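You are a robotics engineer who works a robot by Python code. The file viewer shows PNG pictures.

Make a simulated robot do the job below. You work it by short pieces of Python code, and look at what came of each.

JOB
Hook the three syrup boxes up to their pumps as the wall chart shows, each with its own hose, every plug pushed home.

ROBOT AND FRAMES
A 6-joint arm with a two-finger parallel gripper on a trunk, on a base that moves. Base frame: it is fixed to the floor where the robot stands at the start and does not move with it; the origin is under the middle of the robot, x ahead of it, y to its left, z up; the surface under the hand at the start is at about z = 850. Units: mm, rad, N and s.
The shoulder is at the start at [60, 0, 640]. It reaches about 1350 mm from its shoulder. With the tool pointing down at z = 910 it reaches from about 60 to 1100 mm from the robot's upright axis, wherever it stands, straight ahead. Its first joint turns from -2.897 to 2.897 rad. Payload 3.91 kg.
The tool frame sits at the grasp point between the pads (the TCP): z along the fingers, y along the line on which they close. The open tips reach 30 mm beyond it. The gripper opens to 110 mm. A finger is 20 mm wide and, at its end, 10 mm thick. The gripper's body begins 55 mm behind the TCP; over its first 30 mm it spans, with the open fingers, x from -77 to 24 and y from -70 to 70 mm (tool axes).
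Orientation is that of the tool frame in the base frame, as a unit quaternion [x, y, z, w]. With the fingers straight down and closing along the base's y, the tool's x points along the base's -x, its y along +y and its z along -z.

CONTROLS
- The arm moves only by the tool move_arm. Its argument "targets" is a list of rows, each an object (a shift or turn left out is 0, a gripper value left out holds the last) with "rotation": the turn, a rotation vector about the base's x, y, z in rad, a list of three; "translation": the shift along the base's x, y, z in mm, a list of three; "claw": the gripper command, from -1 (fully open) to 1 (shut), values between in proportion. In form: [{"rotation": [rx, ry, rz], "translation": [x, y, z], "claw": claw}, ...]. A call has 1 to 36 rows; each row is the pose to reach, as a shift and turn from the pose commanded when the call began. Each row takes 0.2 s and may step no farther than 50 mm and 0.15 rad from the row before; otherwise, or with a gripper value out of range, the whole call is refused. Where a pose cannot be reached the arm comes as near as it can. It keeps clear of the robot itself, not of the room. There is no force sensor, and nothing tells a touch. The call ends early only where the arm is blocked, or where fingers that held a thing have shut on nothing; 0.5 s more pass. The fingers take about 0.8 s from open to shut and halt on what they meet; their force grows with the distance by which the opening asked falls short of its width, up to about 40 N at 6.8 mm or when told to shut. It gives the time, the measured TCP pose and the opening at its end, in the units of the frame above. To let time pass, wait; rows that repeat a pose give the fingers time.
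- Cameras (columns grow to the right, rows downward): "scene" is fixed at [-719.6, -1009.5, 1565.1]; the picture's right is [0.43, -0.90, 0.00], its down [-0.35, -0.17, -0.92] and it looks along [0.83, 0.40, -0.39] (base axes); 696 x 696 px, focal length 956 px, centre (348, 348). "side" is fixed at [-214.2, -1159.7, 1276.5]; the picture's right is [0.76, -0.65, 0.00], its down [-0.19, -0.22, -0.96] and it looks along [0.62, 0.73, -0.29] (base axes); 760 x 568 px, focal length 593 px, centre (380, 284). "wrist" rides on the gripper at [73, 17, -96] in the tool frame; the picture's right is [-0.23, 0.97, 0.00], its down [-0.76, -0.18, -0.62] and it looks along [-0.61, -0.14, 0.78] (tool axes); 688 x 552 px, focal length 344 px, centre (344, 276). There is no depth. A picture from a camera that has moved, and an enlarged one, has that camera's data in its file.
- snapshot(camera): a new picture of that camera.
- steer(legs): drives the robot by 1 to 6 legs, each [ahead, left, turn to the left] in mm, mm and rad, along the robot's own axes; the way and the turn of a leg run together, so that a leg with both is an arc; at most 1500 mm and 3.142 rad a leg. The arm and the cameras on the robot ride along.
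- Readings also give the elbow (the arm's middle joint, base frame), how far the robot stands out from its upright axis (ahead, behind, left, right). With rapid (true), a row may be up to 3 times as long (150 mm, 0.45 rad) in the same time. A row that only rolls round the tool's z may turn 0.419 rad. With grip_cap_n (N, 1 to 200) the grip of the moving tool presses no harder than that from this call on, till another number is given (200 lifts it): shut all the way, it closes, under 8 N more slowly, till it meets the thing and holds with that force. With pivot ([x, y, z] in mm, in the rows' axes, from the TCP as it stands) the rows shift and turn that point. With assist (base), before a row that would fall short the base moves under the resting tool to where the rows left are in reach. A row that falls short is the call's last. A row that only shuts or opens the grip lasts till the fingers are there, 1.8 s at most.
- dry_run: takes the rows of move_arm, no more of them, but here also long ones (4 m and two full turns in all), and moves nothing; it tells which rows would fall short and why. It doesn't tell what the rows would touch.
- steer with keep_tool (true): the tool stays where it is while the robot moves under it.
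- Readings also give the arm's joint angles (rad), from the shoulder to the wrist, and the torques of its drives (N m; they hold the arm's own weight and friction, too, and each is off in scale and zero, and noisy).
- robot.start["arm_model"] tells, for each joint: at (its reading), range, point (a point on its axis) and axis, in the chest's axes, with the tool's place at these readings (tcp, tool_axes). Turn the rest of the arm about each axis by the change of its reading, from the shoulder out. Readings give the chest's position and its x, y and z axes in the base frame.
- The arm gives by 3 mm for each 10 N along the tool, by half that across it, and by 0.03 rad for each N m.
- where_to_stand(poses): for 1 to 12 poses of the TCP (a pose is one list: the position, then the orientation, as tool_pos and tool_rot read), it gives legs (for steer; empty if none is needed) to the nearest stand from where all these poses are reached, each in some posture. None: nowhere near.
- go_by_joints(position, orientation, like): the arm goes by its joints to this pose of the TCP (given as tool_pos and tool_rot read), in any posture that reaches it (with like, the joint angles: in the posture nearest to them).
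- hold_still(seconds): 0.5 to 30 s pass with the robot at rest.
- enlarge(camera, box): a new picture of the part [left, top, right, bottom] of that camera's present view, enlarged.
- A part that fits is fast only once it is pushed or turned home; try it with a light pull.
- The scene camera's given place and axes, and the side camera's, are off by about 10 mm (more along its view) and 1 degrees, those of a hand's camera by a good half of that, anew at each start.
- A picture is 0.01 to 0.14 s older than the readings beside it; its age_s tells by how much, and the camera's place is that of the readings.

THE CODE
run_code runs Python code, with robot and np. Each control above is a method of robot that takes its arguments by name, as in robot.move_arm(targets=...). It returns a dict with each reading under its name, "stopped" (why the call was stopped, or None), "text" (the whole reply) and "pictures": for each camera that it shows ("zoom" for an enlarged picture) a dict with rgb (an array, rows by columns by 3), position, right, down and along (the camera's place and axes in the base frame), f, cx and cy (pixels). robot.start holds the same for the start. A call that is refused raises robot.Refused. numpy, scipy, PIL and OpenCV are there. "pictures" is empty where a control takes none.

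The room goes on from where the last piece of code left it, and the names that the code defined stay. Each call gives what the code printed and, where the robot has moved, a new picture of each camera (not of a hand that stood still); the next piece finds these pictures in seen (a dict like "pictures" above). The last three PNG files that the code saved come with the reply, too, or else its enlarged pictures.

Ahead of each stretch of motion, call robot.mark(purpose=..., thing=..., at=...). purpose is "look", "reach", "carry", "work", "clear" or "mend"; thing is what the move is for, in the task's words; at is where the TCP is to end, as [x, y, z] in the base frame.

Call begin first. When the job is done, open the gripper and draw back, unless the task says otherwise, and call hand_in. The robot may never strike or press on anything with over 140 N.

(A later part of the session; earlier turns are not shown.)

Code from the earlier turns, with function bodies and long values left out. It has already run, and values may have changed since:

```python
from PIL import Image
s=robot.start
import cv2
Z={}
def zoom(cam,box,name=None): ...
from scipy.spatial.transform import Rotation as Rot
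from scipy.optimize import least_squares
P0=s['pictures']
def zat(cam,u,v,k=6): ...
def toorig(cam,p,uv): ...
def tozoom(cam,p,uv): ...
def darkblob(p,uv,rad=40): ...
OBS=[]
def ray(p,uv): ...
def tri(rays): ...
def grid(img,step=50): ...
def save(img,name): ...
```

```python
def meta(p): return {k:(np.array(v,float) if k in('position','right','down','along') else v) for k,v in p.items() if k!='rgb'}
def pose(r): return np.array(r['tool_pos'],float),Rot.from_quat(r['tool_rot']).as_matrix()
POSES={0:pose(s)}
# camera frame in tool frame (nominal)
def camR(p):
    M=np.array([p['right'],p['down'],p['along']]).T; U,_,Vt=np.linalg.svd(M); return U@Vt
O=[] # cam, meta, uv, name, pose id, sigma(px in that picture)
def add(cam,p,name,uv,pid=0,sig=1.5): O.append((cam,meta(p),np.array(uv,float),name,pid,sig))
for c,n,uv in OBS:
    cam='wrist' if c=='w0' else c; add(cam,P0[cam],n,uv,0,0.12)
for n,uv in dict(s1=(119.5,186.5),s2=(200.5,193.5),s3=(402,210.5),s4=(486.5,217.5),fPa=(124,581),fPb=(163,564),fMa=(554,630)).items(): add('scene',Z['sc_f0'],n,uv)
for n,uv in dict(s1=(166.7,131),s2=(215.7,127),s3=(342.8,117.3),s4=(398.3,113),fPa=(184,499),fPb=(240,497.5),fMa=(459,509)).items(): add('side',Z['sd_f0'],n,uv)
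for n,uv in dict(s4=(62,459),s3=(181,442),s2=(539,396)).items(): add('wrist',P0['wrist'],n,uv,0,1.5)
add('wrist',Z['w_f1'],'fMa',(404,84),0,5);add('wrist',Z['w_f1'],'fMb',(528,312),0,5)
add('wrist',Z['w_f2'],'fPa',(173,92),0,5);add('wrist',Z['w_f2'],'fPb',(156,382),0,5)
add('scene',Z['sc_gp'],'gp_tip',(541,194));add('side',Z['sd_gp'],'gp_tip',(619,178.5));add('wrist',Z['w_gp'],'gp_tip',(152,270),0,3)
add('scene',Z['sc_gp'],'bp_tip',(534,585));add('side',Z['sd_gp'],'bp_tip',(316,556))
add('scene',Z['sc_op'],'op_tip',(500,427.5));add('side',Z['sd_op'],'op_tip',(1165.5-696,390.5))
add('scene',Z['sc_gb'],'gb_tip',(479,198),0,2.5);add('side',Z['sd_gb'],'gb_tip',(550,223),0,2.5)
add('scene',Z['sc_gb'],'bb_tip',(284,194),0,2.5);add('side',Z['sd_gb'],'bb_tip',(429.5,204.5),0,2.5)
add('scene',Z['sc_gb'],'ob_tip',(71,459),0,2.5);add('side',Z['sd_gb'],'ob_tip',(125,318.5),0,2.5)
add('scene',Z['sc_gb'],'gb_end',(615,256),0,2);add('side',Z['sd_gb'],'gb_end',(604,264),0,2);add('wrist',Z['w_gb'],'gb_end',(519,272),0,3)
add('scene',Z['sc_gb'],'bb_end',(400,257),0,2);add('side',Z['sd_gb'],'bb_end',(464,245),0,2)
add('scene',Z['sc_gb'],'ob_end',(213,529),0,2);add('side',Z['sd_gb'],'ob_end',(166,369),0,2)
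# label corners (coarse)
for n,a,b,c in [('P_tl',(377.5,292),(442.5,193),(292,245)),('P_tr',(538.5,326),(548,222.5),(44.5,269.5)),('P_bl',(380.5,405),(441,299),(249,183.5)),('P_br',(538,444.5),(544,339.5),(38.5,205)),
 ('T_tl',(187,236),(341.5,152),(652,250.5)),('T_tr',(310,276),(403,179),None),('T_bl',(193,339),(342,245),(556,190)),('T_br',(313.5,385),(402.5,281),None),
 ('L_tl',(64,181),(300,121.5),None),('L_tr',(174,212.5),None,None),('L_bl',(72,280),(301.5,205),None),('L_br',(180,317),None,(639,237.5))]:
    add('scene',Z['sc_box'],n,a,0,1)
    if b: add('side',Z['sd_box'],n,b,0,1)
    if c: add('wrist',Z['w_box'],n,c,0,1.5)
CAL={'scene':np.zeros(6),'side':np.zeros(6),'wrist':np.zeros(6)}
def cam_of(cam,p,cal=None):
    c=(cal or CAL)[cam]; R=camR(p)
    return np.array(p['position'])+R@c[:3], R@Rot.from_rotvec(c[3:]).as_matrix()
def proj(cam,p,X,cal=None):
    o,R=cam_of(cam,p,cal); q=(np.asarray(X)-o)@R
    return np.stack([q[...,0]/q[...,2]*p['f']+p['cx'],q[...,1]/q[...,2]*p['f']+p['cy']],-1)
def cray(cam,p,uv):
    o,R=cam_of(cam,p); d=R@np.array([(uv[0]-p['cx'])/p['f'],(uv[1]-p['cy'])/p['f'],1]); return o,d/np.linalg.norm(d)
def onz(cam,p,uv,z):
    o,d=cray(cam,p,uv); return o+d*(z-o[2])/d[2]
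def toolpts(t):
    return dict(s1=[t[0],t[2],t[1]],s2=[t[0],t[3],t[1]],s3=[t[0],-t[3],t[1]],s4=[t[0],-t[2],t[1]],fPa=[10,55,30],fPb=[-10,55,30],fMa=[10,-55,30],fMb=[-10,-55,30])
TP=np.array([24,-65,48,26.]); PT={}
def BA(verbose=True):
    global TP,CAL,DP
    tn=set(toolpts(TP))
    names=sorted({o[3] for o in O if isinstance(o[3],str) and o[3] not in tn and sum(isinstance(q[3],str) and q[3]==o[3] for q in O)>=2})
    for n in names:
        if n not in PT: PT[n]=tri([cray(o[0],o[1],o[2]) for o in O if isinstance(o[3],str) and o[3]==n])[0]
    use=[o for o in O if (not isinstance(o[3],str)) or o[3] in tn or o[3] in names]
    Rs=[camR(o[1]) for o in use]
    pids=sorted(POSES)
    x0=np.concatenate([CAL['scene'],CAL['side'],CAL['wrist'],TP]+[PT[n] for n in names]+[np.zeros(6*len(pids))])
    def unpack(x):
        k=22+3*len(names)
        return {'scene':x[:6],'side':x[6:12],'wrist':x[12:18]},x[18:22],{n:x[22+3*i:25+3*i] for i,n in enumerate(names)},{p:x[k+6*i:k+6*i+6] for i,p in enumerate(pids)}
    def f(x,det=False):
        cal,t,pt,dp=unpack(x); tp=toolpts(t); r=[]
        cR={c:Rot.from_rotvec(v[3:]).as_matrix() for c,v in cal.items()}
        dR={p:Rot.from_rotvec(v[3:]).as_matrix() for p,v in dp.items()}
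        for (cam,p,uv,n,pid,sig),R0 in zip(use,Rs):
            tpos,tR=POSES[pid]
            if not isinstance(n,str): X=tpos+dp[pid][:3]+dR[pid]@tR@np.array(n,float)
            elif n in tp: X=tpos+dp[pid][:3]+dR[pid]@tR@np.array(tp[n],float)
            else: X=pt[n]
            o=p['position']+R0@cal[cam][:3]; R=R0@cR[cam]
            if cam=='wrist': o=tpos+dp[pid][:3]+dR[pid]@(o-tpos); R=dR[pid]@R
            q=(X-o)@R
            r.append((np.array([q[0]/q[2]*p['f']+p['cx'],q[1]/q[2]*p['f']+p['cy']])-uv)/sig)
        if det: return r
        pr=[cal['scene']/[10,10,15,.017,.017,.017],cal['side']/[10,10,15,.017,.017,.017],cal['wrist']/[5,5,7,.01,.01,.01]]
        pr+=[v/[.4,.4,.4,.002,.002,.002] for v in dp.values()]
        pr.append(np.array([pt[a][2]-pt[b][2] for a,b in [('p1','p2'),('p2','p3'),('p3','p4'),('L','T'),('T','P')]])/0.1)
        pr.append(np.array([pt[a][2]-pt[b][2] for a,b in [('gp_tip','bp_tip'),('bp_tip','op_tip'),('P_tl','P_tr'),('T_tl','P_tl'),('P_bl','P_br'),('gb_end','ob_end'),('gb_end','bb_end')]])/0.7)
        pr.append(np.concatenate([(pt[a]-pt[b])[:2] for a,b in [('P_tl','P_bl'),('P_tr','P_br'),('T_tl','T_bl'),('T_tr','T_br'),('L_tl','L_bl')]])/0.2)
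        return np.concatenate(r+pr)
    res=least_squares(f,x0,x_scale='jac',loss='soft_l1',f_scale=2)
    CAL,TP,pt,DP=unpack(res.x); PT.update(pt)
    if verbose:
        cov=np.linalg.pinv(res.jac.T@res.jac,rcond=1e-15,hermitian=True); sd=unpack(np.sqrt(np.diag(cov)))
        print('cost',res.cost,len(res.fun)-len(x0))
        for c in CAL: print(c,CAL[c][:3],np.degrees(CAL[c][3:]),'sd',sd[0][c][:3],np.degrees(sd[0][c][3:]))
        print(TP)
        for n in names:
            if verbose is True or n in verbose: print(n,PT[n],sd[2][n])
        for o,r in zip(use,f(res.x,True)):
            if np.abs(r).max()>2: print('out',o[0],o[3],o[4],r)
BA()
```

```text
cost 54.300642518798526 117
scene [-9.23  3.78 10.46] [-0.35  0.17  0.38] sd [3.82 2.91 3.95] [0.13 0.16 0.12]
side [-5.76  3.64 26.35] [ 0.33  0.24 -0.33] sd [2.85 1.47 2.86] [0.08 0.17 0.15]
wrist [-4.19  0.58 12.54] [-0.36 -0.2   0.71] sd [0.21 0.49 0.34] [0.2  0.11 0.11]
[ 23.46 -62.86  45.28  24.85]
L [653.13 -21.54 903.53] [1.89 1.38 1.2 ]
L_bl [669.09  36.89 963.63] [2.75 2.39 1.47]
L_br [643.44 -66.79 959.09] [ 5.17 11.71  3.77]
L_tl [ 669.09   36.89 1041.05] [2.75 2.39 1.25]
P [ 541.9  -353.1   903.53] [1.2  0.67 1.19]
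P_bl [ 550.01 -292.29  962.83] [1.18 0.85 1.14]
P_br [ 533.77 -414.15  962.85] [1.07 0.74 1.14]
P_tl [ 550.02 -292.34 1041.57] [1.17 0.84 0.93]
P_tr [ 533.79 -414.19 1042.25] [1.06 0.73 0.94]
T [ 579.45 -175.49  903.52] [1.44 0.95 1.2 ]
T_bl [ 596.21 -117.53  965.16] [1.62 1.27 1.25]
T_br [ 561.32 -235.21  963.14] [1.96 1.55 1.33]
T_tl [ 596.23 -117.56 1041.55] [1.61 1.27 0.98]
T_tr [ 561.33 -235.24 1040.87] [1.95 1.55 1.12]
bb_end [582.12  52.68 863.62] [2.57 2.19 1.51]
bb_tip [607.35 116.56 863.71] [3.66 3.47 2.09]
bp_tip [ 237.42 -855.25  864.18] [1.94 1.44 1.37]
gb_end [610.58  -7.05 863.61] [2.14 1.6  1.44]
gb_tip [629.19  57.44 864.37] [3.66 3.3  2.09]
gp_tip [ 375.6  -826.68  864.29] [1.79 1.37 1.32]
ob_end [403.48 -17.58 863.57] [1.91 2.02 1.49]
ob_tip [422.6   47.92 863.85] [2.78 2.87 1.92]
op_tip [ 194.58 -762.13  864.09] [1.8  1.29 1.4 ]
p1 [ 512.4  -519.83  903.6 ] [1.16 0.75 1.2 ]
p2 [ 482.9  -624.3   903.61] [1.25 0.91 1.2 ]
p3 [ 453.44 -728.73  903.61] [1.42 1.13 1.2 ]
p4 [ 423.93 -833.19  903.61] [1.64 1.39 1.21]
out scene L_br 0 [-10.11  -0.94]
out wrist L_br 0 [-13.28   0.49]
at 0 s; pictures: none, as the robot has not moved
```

```python
O[:]=[o for o in O if o[3]!='L_br']; PT.pop('L_br')
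BA(verbose=['L','p4'])
PROF=[(0,2.0),(2,3.5),(28,3.5),(28,11.5),(34,11.5),(34,10),(58,10),(58,6.5),(68,6.5)]
def circ(c,a,r,n=40):
    a=a/np.linalg.norm(a); e1=np.cross(a,[0,0,1.]);e1/=np.linalg.norm(e1);e2=np.cross(a,e1);t=np.linspace(0,2*np.pi,n)
    return c+r*(np.outer(np.cos(t),e1)+np.outer(np.sin(t),e2))
def poly(im,uv,col=(255,255,0)):
    cv2.polylines(im,[np.round((uv-.5)*16).astype(np.int32)],False,col,1,cv2.LINE_AA,4)
def drawplug(cam,p,tip,a,im=None):
    im=np.ascontiguousarray(p['rgb']).copy() if im is None else im
    for d,r in PROF: poly(im,proj(cam,p,circ(tip-a*d,a,r)))
    return im
def unit(v): v=np.array(v,float); return v/np.linalg.norm(v)
PL={}
for n in ['gb','bb','ob']: PL[n]=(PT[n+'_tip'],unit(PT[n+'_tip']-PT[n+'_end'])); print(n,np.linalg.norm(PT[n+'_tip']-PT[n+'_end']))
for n,(pa,a),(pb,b) in [('gp',('sc_gp',(273,88)),('sd_gp',(399,14))),('bp',('sc_gp',(251,443)),('sd_gp',(114,330))),('op',('sc_op',(220,297)),('sd_op',(998-696,198)))]:
    e,rr=tri([cray('scene',Z[pa],a),cray('side',Z[pb],b)]); print(n,e,rr,np.linalg.norm(PT[n+'_tip']-e)); PL[n]=(PT[n+'_tip'],unit(PT[n+'_tip']-e))
im=drawplug('scene',Z['sc_gp'],*PL['gp']);im=drawplug('scene',Z['sc_gp'],*PL['bp'],im)
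im2=drawplug('side',Z['sd_gp'],*PL['gp']);im2=drawplug('side',Z['sd_gp'],*PL['bp'],im2)
save(im,'a.png');save(im2,'b.png');save(drawplug('wrist',Z['w_gp'],*PL['gp']),'c.png')
U=unit((PT['p1']-PT['p4'])*[1,1,0]); N=np.cross(U,[0,0,1.])
hd=lambda v: np.degrees(np.arctan2(v[1],v[0]))
print('N',N,hd(N))
for n in ['L','T','P','p1','p3','p4','T_tl','T_tr','L_tl','P_tl','P_tr']: print(n,round(PT[n]@N,1),round(PT[n]@U,1))
for n,(t,a) in PL.items():
    g=t-a*47; print(n,g,'n,u',round(g@N,1),round(g@U,1),'hd',round(hd(a),1),a[2])
for b in 'LTP': print(b,hd(PT[b+'_tl']-PT[b])-90)
for b in 'TP': print(b,hd(PT[b+'_tl']-PT[b+'_tr'])-90)
```

```text
cost 14.158751831350585 116
scene [-9.31  3.68 10.55] [-0.36  0.17  0.38] sd [3.82 2.91 3.95] [0.13 0.16 0.12]
side [-5.77  3.63 26.37] [ 0.33  0.24 -0.33] sd [2.85 1.47 2.86] [0.08 0.17 0.15]
wrist [-4.2   0.56 12.53] [-0.37 -0.2   0.71] sd [0.21 0.49 0.34] [0.2  0.11 0.11]
[ 23.48 -62.86  45.28  24.85]
L [653.24 -21.43 903.49] [1.89 1.39 1.2 ]
p4 [ 424.02 -833.15  903.59] [1.64 1.39 1.21]
gb 66.97470965075654
bb 68.63060029488823
ob 68.20574351720018
gp [ 393.69 -762.77  864.37] [np.float64(0.27613683898118824), np.float64(0.27613683898138314)] 66.36025329798603
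bp [ 261.8  -792.7   862.81] [np.float64(0.01037126088931696), np.float64(0.010371260889397901)] 67.06495184182043
op [ 213.24 -697.74  863.01] [np.float64(0.05082095513421253), np.float64(0.050820955134208534)] 66.96347131463807
N [ 0.96 -0.27  0.  ] -15.764395405836524
L 634.5 156.9
T 605.4 -11.4
P 617.5 -192.5
p1 634.4 -361.0
p3 634.4 -578.1
p4 634.4 -686.6
T_tl 605.8 48.9
T_tr 604.1 -73.9
L_tl 633.9 217.2
P_tl 608.8 -131.9
P_tr 626.3 -253.5
gb [616.19  12.22 863.82] n,u 589.7 179.2 hd 73.9 0.011675744229997214
bb [590.09  72.78 863.63] n,u 548.1 230.4 hd 68.5 0.0016671859635017136
ob [409.47   2.78 863.64] n,u 393.3 113.9 hd 73.7 0.004223958385642358
gp [ 388.44 -781.4   864.33] n,u 586.1 -646.5 hd -105.7 -0.0017528876851995439
bp [ 254.53 -811.4   863.21] n,u 465.4 -711.7 hd -111.2 0.019827624343463947
op [ 207.7  -716.92  863.32] n,u 394.7 -633.5 hd -106.1 0.015426958443486008
L -15.199653060287616
T -16.149437342731886
P -7.591423399951765
T -16.54086091811274
P -7.589371064129239
at 0 s; pictures: a.png, b.png, c.png
```

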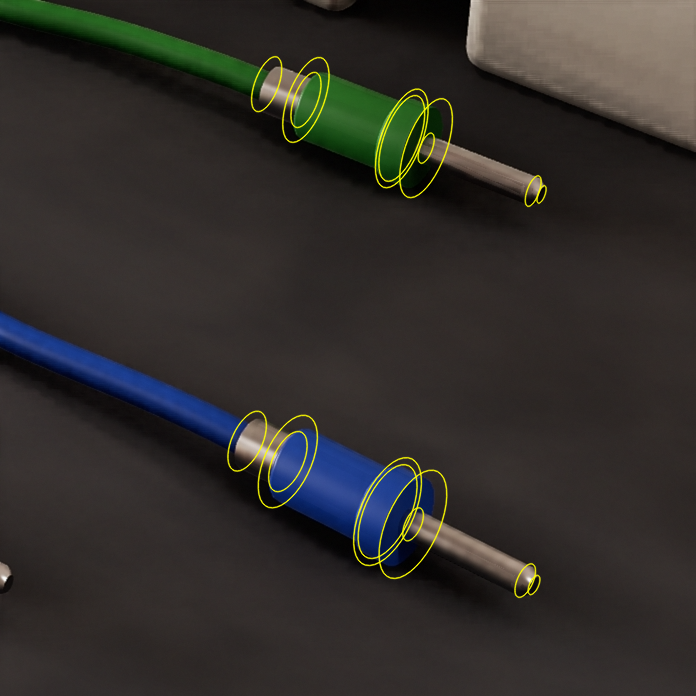

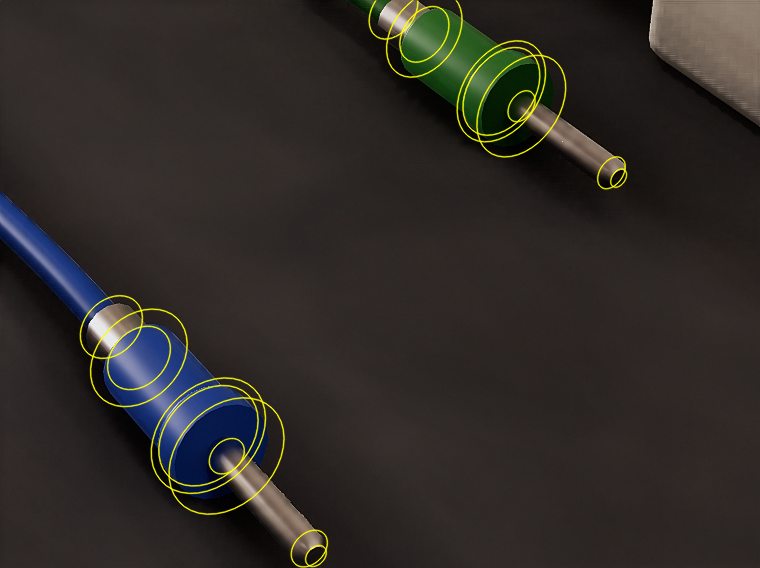

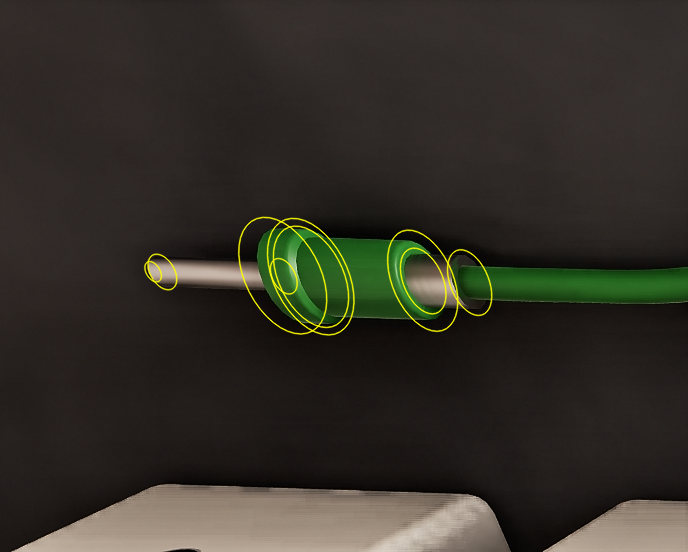

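```python
PROF=[(0,1.6),(2,2.9),(29.3,2.9),(29.3,9.3),(35.2,9.3),(35.2,7.9),(57,7.9),(57,5.2),(66.8,5.2)]
im=drawplug('scene',Z['sc_gp'],*PL['gp']);im=drawplug('scene',Z['sc_gp'],*PL['bp'],im)
im2=drawplug('side',Z['sd_gp'],*PL['gp']);im2=drawplug('side',Z['sd_gp'],*PL['bp'],im2)
save(np.hstack([im[50:618],im2]),'a.png');save(drawplug('wrist',Z['w_gp'],*PL['gp']),'b.png')
def T2(a,ua,b,ub,c=None,uc=None):
    rs=[cray('scene',Z[a],ua),cray('side',Z[b],ub)]
    if c: rs.append(cray('wrist',Z[c],uc))
    x,e=tri(rs); print(x,'n,u',round(x@N,1),round(x@U,1),np.round(e,1)); return x
print('box bottom corners')
T2('sc_box',(379,549),'sd_box',(436.5,434),'w_box',(214,126))
T2('sc_box',(550,597),'sd_box',(547,492),'w_box',(22,146))
T2('sc_box',(329,531),'sd_box',(406,417),'w_box',(278,122))
print('box top'); T2('sc_box',(548,299),'sd_box',(555,197))
print('label 4 corners')
T2('sc_pumps',(517,296),'sd_pumps',(527,157));T2('sc_pumps',(590,317),'sd_pumps',(610,194));T2('sc_pumps',(511,367),'sd_pumps',(516,251));T2('sc_pumps',(583,390),'sd_pumps',(596,294))
print('table corners')
for uv in [(9,368),(583,656)]:
    x=onz('scene',P0['scene'],uv,854.5);print(x,x@N,x@U)
# gripper outline
tp,tR=POSES[0]
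im=np.ascontiguousarray(Z['sd_f0b']['rgb']).copy()
def box3(im,cam,p,lo,hi,tp,tR,col):
    import itertools
    C=np.array(list(itertools.product(*zip(lo,hi))),float)
    for i in range(8):
        for j in range(i):
            if (C[i]!=C[j]).sum()==1: poly(im,proj(cam,p,tp+C[[i,j]]@tR.T),col)
box3(im,'side',Z['sd_f0b'],[-24,-54,-95],[24,54,-55],tp,tR,(255,255,0))
box3(im,'side',Z['sd_f0b'],[-77,-22,-100],[-35,22,-55],tp,tR,(0,255,255))
box3(im,'side',Z['sd_f0b'],[63,7,-106],[83,27,-86],tp,tR,(255,0,255))
save(im,'c.png')
print((cam_of('wrist',P0['wrist'])[0]-tp)@tR)
```

```text
box bottom corners
[ 552.62 -285.95  855.67] n,u 609.5 -125.1 [0.5 0.5 0.2]
[ 534.08 -421.24  856.05] n,u 628.4 -260.3 [0.9 0.1 1. ]
[ 560.26 -242.33  856.44] n,u 605.0 -81.0 [0.5 0.4 0.3]
box top
[ 533.04 -420.94 1061.03] n,u 627.4 -260.3 [0.7 0.7]
label 4 corners
[ 438.31 -813.57 1003.41] n,u 642.9 -663.9 [0.3 0.3]
[ 427.11 -855.58 1003.76] n,u 643.5 -707.4 [0.2 0.2]
[ 435.45 -815.22  960.86] n,u 640.6 -666.3 [1. 1.]
[ 422.92 -857.41  961.28] n,u 640.0 -710.3 [0.4 0.4]
table corners
[423.37 217.99 854.5 ] 348.2257869133175 324.8136207832208
[ 115.34 -874.33  854.5 ] 348.54333045248455 -810.1121995834894
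[ 67.11  10.11 -86.77]
at 0 s; pictures: a.png, b.png, c.png
```

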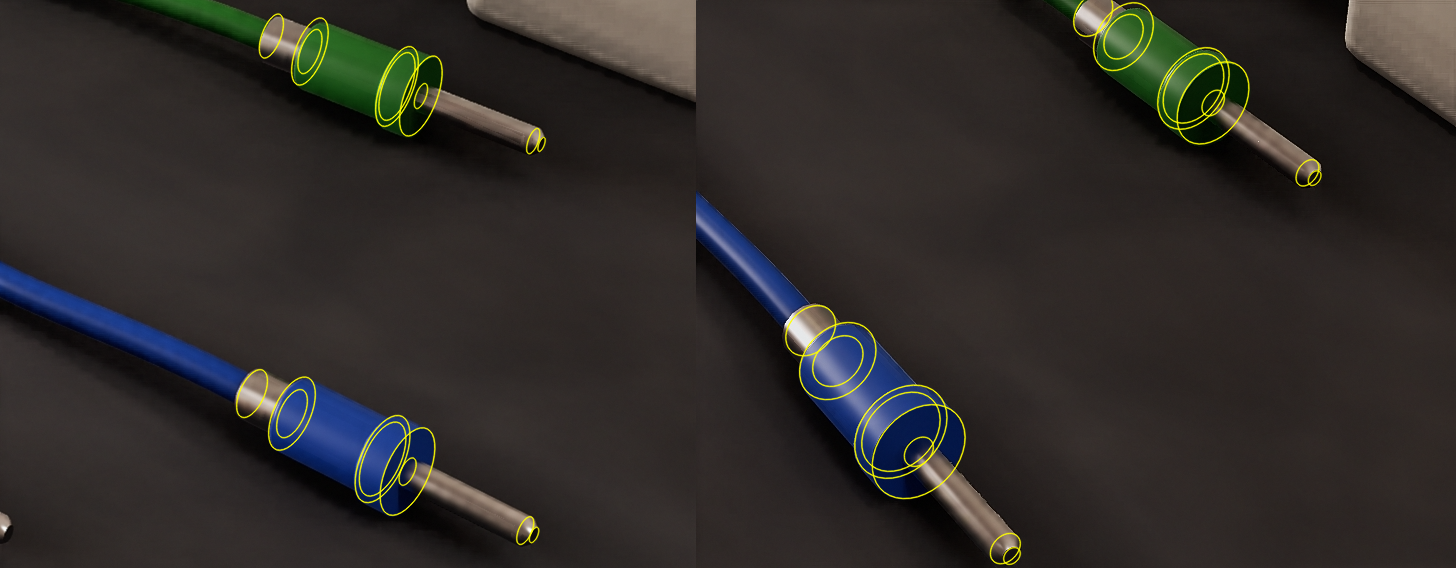

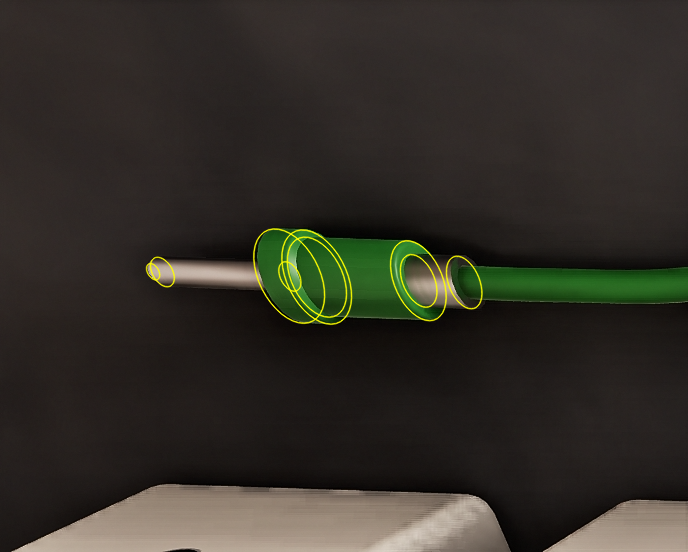

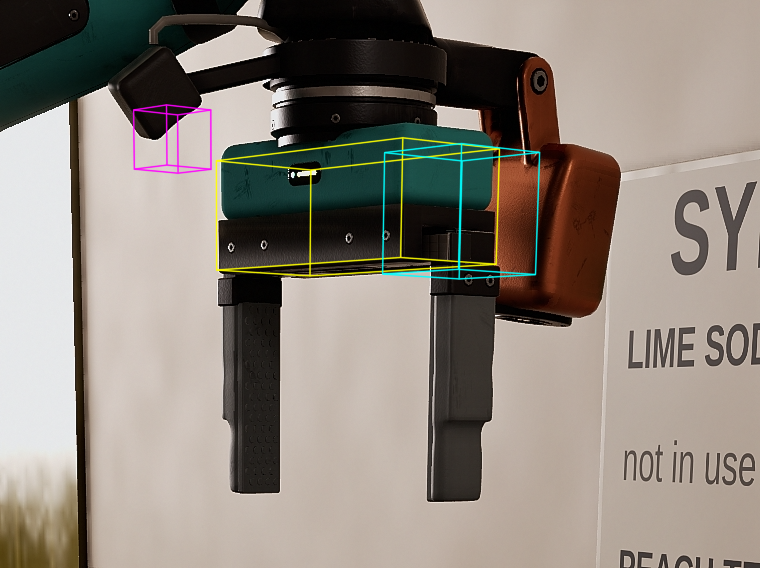

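```python
Z['sc_h']=zoom('scene',[285,30,401,146])
Z['sd_h']=zoom('side',[370,0,497,95])
save(grid(np.ascontiguousarray(Z['sc_h']['rgb'])),'a.png');save(grid(np.ascontiguousarray(Z['sd_h']['rgb'])),'b.png')
```

```text
at 0 s; pictures: a.png, b.png
```

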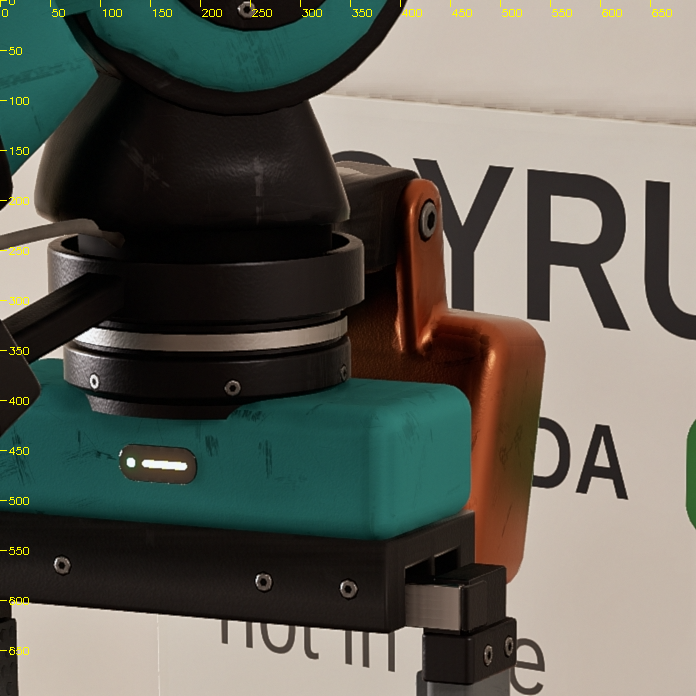

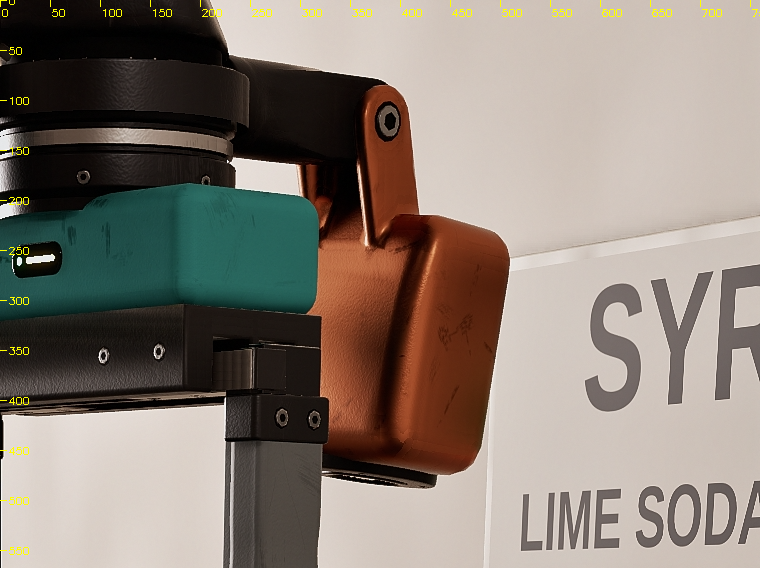

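```python
tp,tR=POSES[0]
for nm,a,b in [('bolt',(428,218),(390,121)),('top outer',(542,335),(507,245)),('bot outer',(516,575),(472,466)),('ear root',(422,354),(380,247)),('teal corner',(469,395),(317,205)),('rail corner',(387,541),(183,305)),('rail far',(474,511),(321,317)),('fscrew',(488,655),(282,417))]:
    x,e=tri([cray('scene',Z['sc_h'],a),cray('side',Z['sd_h'],b)]); print(nm,(x-tp)@tR,np.round(e,1))
for y in [0,-15,-30,-40,-50]:
    out=[]
    for uv in [(509,255),(478,458),(455,474),(436,486),(370,487),(322,478)]:
        o,d=cray('side',Z['sd_h'],uv); o=(o-tp)@tR; d=d@tR; out.append((o+d*(y-o[1])/d[1])[[0,2]])
    print(y,*out)
```

```text
bolt [ -84.71  -13.57 -127.22] [0. 0.]
top outer [-115.23  -28.75  -98.12] [0.1 0.1]
bot outer [-110.01  -24.53  -42.58] [0.5 0.5]
ear root [-84.09 -12.21 -96.66] [0.2 0.2]
teal corner [-20.08 -53.81 -98.61] [0.1 0.1]
rail corner [ 23.66 -54.37 -73.4 ] [0.5 0.5]
rail far [-22.51 -53.92 -73.14] [0.1 0.1]
fscrew [  5.76 -70.46 -47.8 ] [0.1 0.1]
0 [-146.85  -99.74] [-137.72  -45.96] [-128.68  -41.39] [-121.25  -37.96] [-95.33 -36.85] [-76.89 -38.56]
-15 [-130.82  -97.61] [-121.88  -44.93] [-113.03  -40.45] [-105.75  -37.09] [-80.36 -36.  ] [-62.3  -37.68]
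-30 [-114.8   -95.47] [-106.05  -43.9 ] [-97.37 -39.51] [-90.25 -36.23] [-65.39 -35.16] [-47.71 -36.8 ]
-40 [-104.11  -94.05] [-95.49 -43.21] [-86.94 -38.89] [-79.91 -35.65] [-55.41 -34.6 ] [-37.98 -36.21]
-50 [-93.43 -92.62] [-84.93 -42.52] [-76.5  -38.26] [-69.58 -35.07] [-45.43 -34.03] [-28.25 -35.62]
at 0 s; pictures: none, as the robot has not moved
```

```python
Z['sc_c']=zoom('scene',[235,30,351,146])
Z['sd_c']=zoom('side',[305,0,432,95])
save(np.hstack([grid(np.ascontiguousarray(Z['sc_c']['rgb']))[:568],grid(np.ascontiguousarray(Z['sd_c']['rgb']))]),'a.png')
Z['sd_fl']=zoom('side',[0,180,520,568]);save(grid(np.ascontiguousarray(Z['sd_fl']['rgb'])),'b.png')
Z['sc_fl']=zoom('scene',[0,200,496,696]);save(grid(np.ascontiguousarray(Z['sc_fl']['rgb'])),'c.png')
x,e=tri([cray('scene',P0['scene'],(57,238)),cray('side',P0['side'],(321,213))]);print(x,e,x@N,x@U)
for uv in [(133,226)]:
    y=onz('side',P0['side'],uv,x[2]);print(y,y@N,y@U)
```

```text
[1001.18  605.13  891.87] [np.float64(3.16451508512122), np.float64(3.1645150851213097)] 799.1182769521243 854.3750766068409
[405.22 790.9  891.87] 175.10563054021372 871.2449052358858
at 0 s; pictures: a.png, b.png, c.png
```

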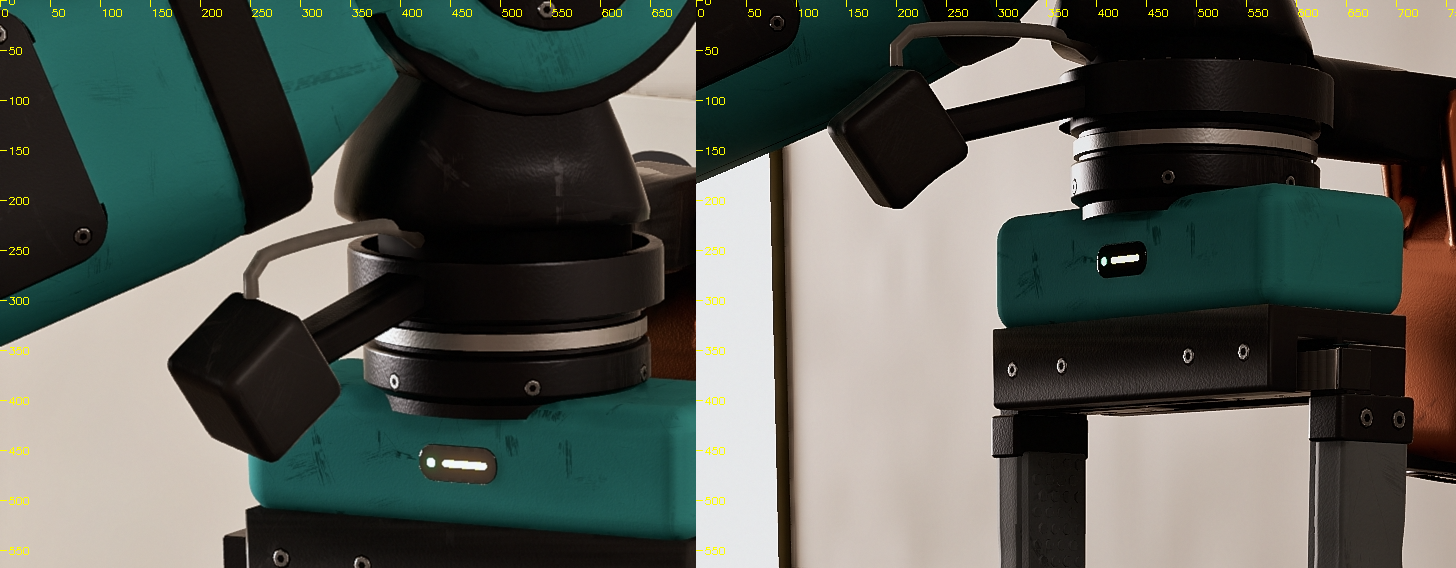

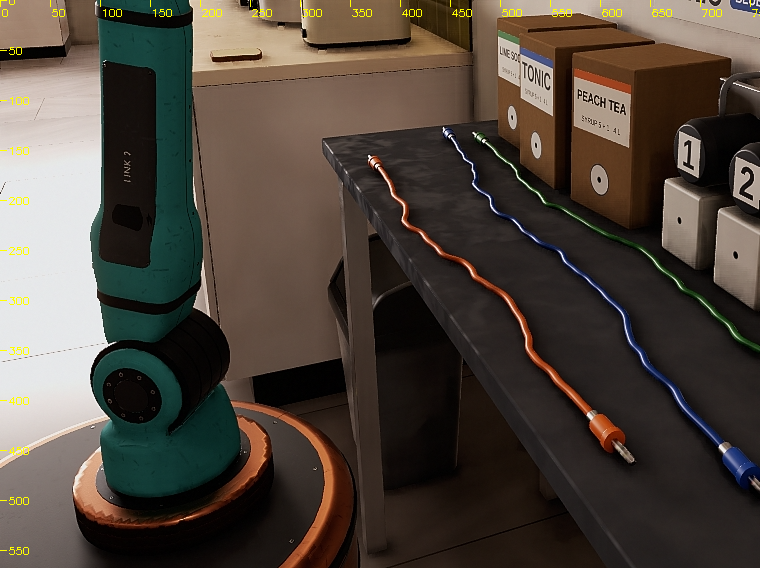

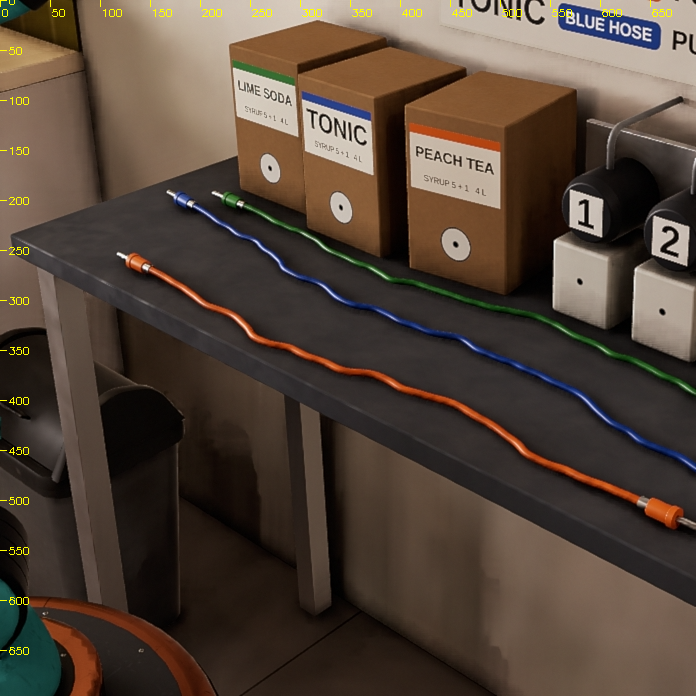

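```python
tp,tR=POSES[0]
for nm,a,b in [('centre',(253,378),(898-696,137)),('left',(169,364),(829-696,125)),('bottom',(272,461),(897-696,208))]:
    x,e=tri([cray('scene',Z['sc_c'],a),cray('side',Z['sd_c'],b)]); print(nm,(x-tp)@tR,np.round(e,1))
AM=s['arm_model']; Q0=np.array(AM['at']); AX=np.array(AM['axis']); AP=np.array(AM['point']); RG=np.array(AM['range'])
JI=[0,1,3,4,5,6]
def fk(q,chest):
    R=np.eye(3);t=np.zeros(3);pts=[]
    for i in JI:
        pts.append(R@AP[i]+t)
        Ri=Rot.from_rotvec(unit(AX[i])*(q[i]-Q0[i])).as_matrix(); t=t+R@(AP[i]-Ri@AP[i]); R=R@Ri
    cp,cR=chest
    return cp+cR@(R@np.array(AM['tcp'])+t),cR@R@np.array(AM['tool_axes']).T,[cp+cR@p for p in pts]
def ik(p,R,chest,q0):
    def f(x):
        q=np.zeros(7);q[JI]=x;a,b,_=fk(q,chest); return np.r_[a-p,300*Rot.from_matrix(b@R.T).as_rotvec()]
    r=least_squares(f,np.array(q0)[JI]);q=np.zeros(7);q[JI]=r.x;return q,r.cost
def chest_of(r): return np.array(r['chest position']),np.array(r['chest axes']).T
print(fk(Q0,chest_of(s))[:2])
def Rz(d): return Rot.from_euler('z',d,degrees=True).as_matrix()
def toolR(h,th,roll=0):
    # pin heading h (deg), tool +x forward, lean th; roll about pin axis
    c,sn=np.cos(np.radians(th)),np.sin(np.radians(th))
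    M=np.array([[c,0,sn],[0,-1,0],[sn,0,-c]]).T
    return Rz(h)@Rot.from_euler('x',roll,degrees=True).as_matrix()@M
def dirh(h): return np.array([np.cos(np.radians(h)),np.sin(np.radians(h)),0])
HS=dict(L=-15.3,T=-16.4,P=-7.6,p1=-15.76,p3=-15.76,p4=-15.76)
TH=30.5
def test(bu,bn,head,pairs,sgn):
    b=U*bu+N*bn; ch=(b+Rz(head)@[62,0,0]+[0,0,639],Rz(head))
    for pl,so in pairs:
        t,a=PL[pl]; R=toolR(hd(a),TH); p=t-a*50-R@[0,0,27]
        q,c=ik(p,R,ch,[0.3,0,0,1.6,0,1.5,sgn*1.6]); print(pl,q,round(c,2),'elbow',fk(q,ch)[2][2])
        for back in (56,20):
            R=toolR(HS[so],TH); p=PT[so]-dirh(HS[so])*back-R@[0,0,27]
            q2,c=ik(p,R,ch,[0.3,0,0,1.6,0,0.9,sgn*2.8]); print('   ',so,q2,round(c,2))
print('left');test(260,-10,0,[('ob','P'),('bb','T'),('gb','L')],1)
print('right');test(-790,-10,0,[('gp','p1'),('bp','p4'),('op','p3')],-1)
```

```text
centre [  79.84   18.56 -111.32] [0.4 0.4]
left [  89.91   32.86 -114.52] [0.3 0.3]
bottom [ 84.72  12.16 -94.98] [0.1 0.1]
(array([ 427.85, -407.45, 1269.65]), array([[-1., -0.,  0.],
       [ 0.,  1., -0.],
       [-0., -0., -1.]]))
left
ob [ 0.96 -0.21  0.    2.17  0.4   1.54  0.8 ] 0.0 elbow [  77.07  316.93 1229.2 ]
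    P [1.17 0.09 0.   1.79 0.53 1.04 1.88] 0.0
    P [1.12 0.12 0.   1.75 0.52 1.02 1.93] 0.0
bb [ 0.61 -0.09  0.    2.06  0.53  1.34  1.17] 0.0 elbow [ 116.44  257.35 1234.19]
    T [ 0.92 -0.17  0.    2.06  0.41  0.85  2.3 ] 0.0
    T [ 0.87 -0.12  0.    2.01  0.39  0.83  2.35] 0.0
gb [0.66 0.03 0.   1.94 0.5  1.41 1.05] 0.0 elbow [ 169.41  216.59 1231.12]
    L [ 0.56 -0.25  0.    2.13  0.22  0.76  2.73] 0.0
    L [ 0.54 -0.19  0.    2.08  0.2   0.75  2.76] 0.0
right
gp [-0.15  0.04  0.    1.92 -0.48  1.44 -1.01] 0.0 elbow [ -96.14 -745.08 1230.26]
    p1 [-0.51  0.01  0.    1.89 -0.47  0.91 -2.13] 0.0
    p1 [-0.47  0.05  0.    1.84 -0.45  0.9  -2.18] 0.0
bp [-0.12 -0.17  0.    2.14 -0.46  1.46 -0.96] 0.0 elbow [-220.52 -762.61 1231.48]
    p4 [ 0.07 -0.27  0.    2.15 -0.15  0.75 -2.85] 0.0
    p4 [ 0.09 -0.21  0.    2.1  -0.14  0.74 -2.87] 0.0
op [-0.37 -0.23  0.    2.19 -0.42  1.53 -0.83] 0.0 elbow [-248.46 -787.64 1227.34]
    p3 [-0.16 -0.21  0.    2.1  -0.31  0.79 -2.54] 0.0
    p3 [-0.13 -0.15  0.    2.05 -0.29  0.77 -2.58] 0.0
at 0 s; pictures: none, as the robot has not moved
```

```python
TH=30.
d=U*225-N*10
robot.mark(purpose='reach',thing='orange hose, box-end plug',at=(np.array(s['tool_pos'])+d).tolist())
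r=robot.steer(legs=[[float(d[0]),float(d[1]),0.0]])
print(r['text'],r['stopped'])
POSES[1]=pose(r); LAST=r
```

```text
clock: 2.1
tool_pos: [483.7, -186.8, 1267.4]
tool_rot: [-0.002, 1.0, 0.001, -0.001]
width: 110.0
joint angles: [0.834, 0.017, 0.0, 1.18, 0.0, 1.944, -0.834]
joint torques: [-0.26, -25.23, 1.06, -20.69, -0.22, -0.26, -0.32]
elbow: [149.1, 175.7, 1229.3]
robot x, y, heading: [50.9, 217.7, 0.002]
stands out: [554.0, 305.0, 305.0, 479.0]
chest position: [112.8, 219.4, 638.2]
chest axes: [[1.0, 0.0031, -0.0023], [-0.0031, 1.0, 0.0014], [0.0023, -0.0014, 1.0]] None
at 2 s; pictures: scene, wrist, side
```

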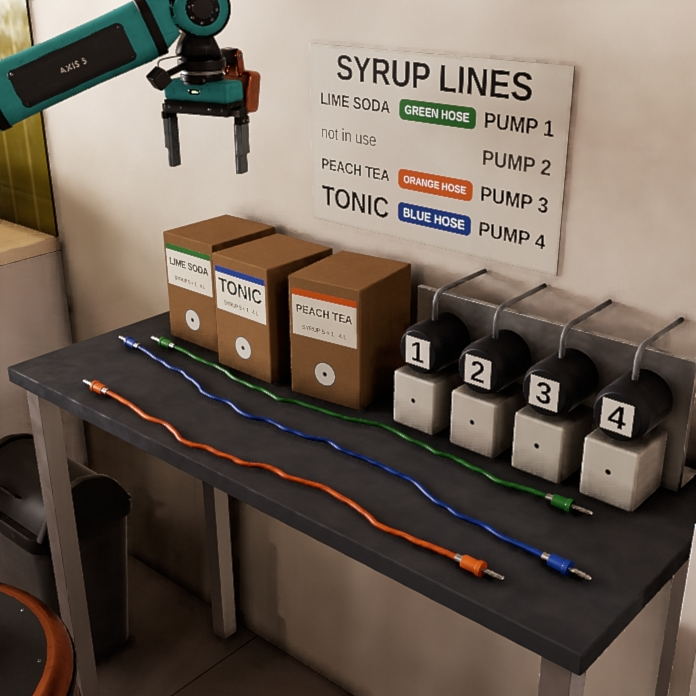

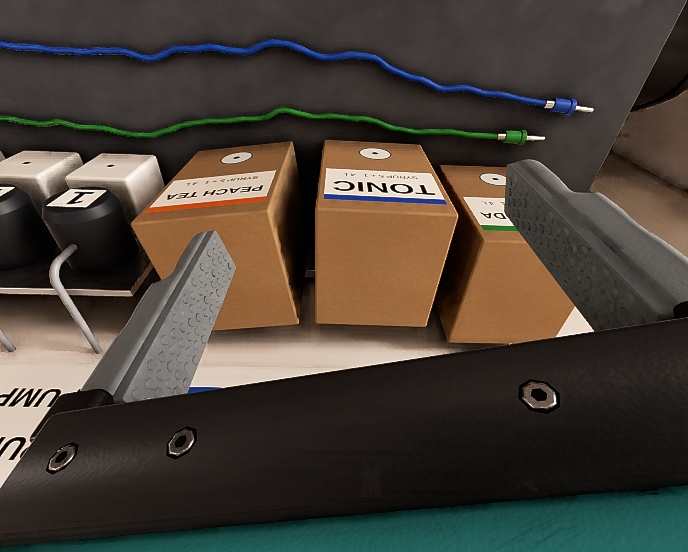

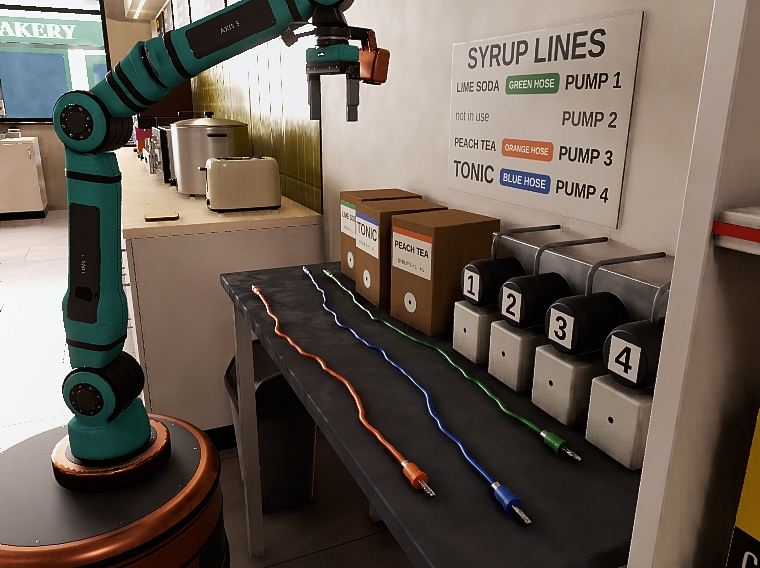

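```python
def wmeta(): return meta(seen['wrist'])
def zX(cam,X,k=6,base=None):
    b=P0[cam] if cam!='wrist' else (base or wmeta())
    return zat(cam,*proj(cam,b,X),k)
def addsock(names,pid,rad=35):
    for n in names:
        p=zX('wrist',PT[n]); g=proj('wrist',p,PT[n]); c,a,wh=darkblob(p,g,rad); print(n,g,c,a,wh); add('wrist',p,n,c,pid,0.8); Z['w%d_%s'%(pid,n)]=p
addsock(['L','T','P','p1','p2'],1)
for pid,w in [(0,P0['wrist']),(1,seen['wrist'])]:
    tp,tR=POSES[pid]; print((w['position']-tp)@tR,w['along']@tR*100)
tp,tR=POSES[1]
Z['sc_f1']=zX('scene',tp+tR@[0,0,-25]);Z['sd_f1']=zX('side',tp+tR@[0,0,-25])
save(np.hstack([grid(np.ascontiguousarray(Z['sc_f1']['rgb']))[:568],grid(np.ascontiguousarray(Z['sd_f1']['rgb']))]),'a.png')
Z['w1_pl']=zat('wrist',546,125);save(Z['w1_pl']['rgb'],'b.png')
Z['w1_box']=zoom('wrist',[130,60,530,380]);save(cv2.resize(Z['w1_box']['rgb'],None,fx=2,fy=2,interpolation=cv2.INTER_CUBIC)[200:750],'c.png')
for n,v in toolpts(TP).items(): print(n,proj('scene',Z['sc_f1'],tp+tR@v),proj('side',Z['sd_f1'],tp+tR@v))
for n in ['gb_tip','gb_end','bb_tip','bb_end']: print(n,proj('wrist',Z['w1_pl'],PT[n]))
```

```text
L [341.05 276.68] [355.81 276.47] 327 (np.int64(34), np.int64(13))
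T [345.79 273.88] [359.92 272.07] 320 (np.int64(36), np.int64(12))
P [344.54 276.48] [356.79 273.73] 309 (np.int64(35), np.int64(13))
p1 [341.34 278.24] [351.33 274.64] 372 (np.int64(39), np.int64(13))
p2 [152.46 273.63] [160.54 269.36] 387 (np.int64(43), np.int64(13))
[ 74.22  16.05 -96.2 ] [-60.91 -13.94  78.08]
[ 73.43  15.59 -96.32] [-60.62 -14.26  78.24]
s1 [131.27 193.02] [230.19 154.32]
s2 [200.96 198.64] [266.96 151.82]
s3 [373.96 212.57] [360.7  145.45]
s4 [446.47 218.41] [401.08 142.71]
fPa [158.62 555.45] [255.45 458.57]
fPb [203.79 539.88] [305.77 458.1 ]
fMa [530.41 596.42] [459.5  467.29]
fMb [572.63 579.89] [511.16 466.69]
gb_tip [320.21 357.35]
gb_end [ 34.34 344.32]
bb_tip [611.56 192.45]
bb_end [320.62 146.28]
at 2 s; pictures: a.png, b.png, c.png
```

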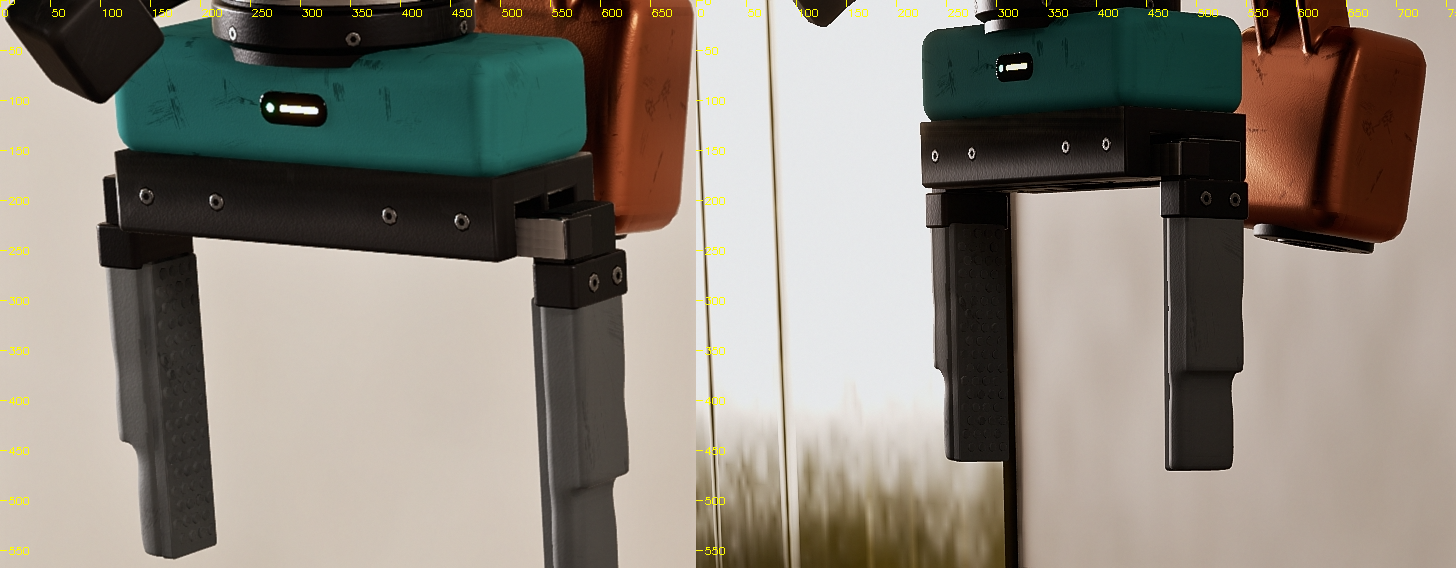

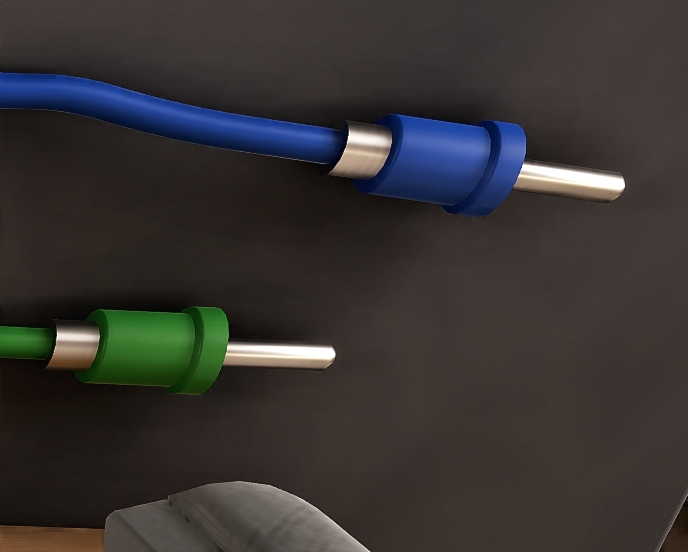

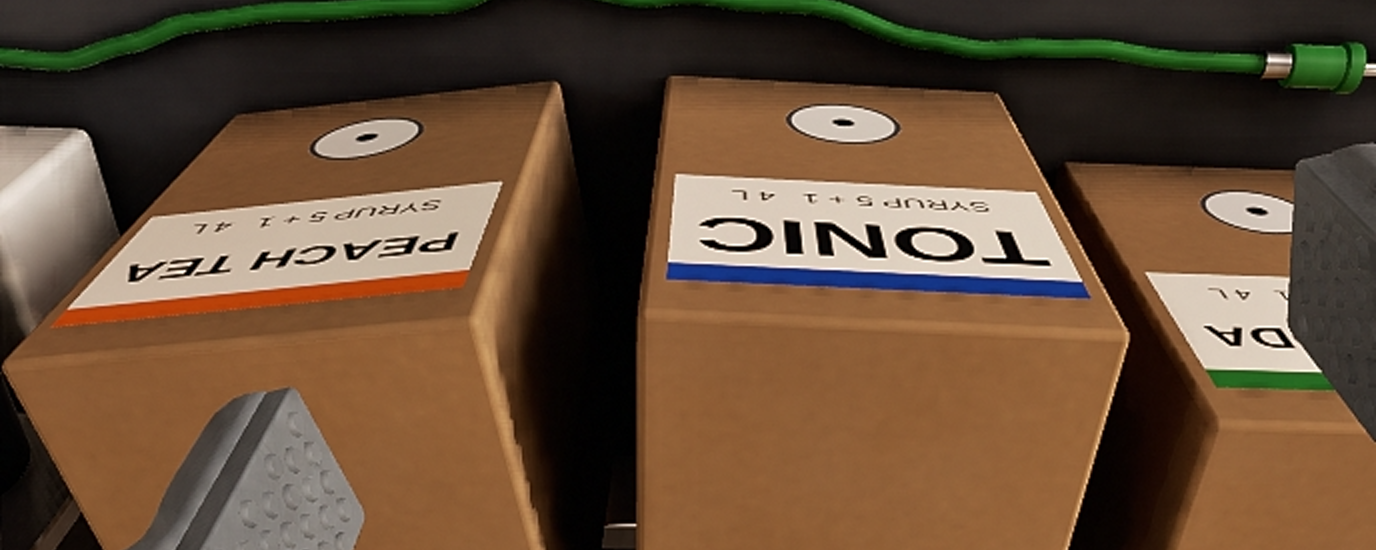

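```python
w0,w1=meta(P0['wrist']),wmeta()
print(Rot.from_matrix(camR(w1)@camR(w0).T).as_rotvec()*1000,w1['position']-w0['position'],POSES[1][0]-POSES[0][0])
print(Z['w1_pl']['position'],w1['position'])
for n,uv in dict(s1=(146.5,196.5),s2=(216.5,202),s3=(389.5,215.5),s4=(462,221),fPa=(173,559),fPb=(217,545)).items(): add('scene',Z['sc_f1'],n,uv,1)
for n,uv in dict(s1=(935.5,156),s2=(972,153.5),s3=(1065.5,147),s4=(1106.3,144),fMa=(1165,469.5)).items(): add('side',Z['sd_f1'],n,(uv[0]-696,uv[1]),1)
for n,uv in dict(gb_tip=(333,357),gb_end=(48,343),bb_tip=(622,187.5),bb_end=(334,146.5)).items(): add('wrist',Z['w1_pl'],n,uv,1,2.5)
for n,uv in dict(P_tl=(464,287),P_tr=(51,327),P_bl=(502.5,181.5),P_br=(151,217.5),T_tl=(1092,299),T_tr=(666,280),T_bl=(1038,192),T_br=(675.5,174.5),L_br=(1144,272),L_tr=(1215,388)).items(): add('wrist',Z['w1_box'],n,(uv[0]/2,(uv[1]+200)/2),1,0.7)
add('scene',Z['sc_box'],'L_br',(180,317),0,1)
def toolpts(t):
    a,b,c=t[4:7]
    return dict(s1=[t[0],t[2],t[1]],s2=[t[0],t[3],t[1]],s3=[t[0],-t[3],t[1]],s4=[t[0],-t[2],t[1]],fPa=[a,b,c],fPb=[-a,b,c],fMa=[a,-b,c],fMb=[-a,-b,c])
TP=np.r_[TP[:4],10,55,30]
WM={0:w0,1:w1}
for pid in WM:
    tp,tR=POSES[pid]; print((WM[pid]['position']-tp)@tR,(tR.T@camR(WM[pid])).T*100)
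```

```text
[0.7  1.05 2.39] [ 52.3 220.6   0.4] [ 51.8 221.7   0.4]
[ 410.4 -171.7 1363.9] [ 410.4 -171.7 1363.9]
[ 74.22  16.05 -96.2 ] [[-22.49  97.44  -0.15]
 [-76.05 -17.65 -62.48]
 [-60.91 -13.94  78.08]]
[ 73.43  15.59 -96.32] [[-22.84  97.36   0.04]
 [-76.18 -17.85 -62.27]
 [-60.62 -14.26  78.24]]
at 2 s; pictures: none, as the robot has not moved
```

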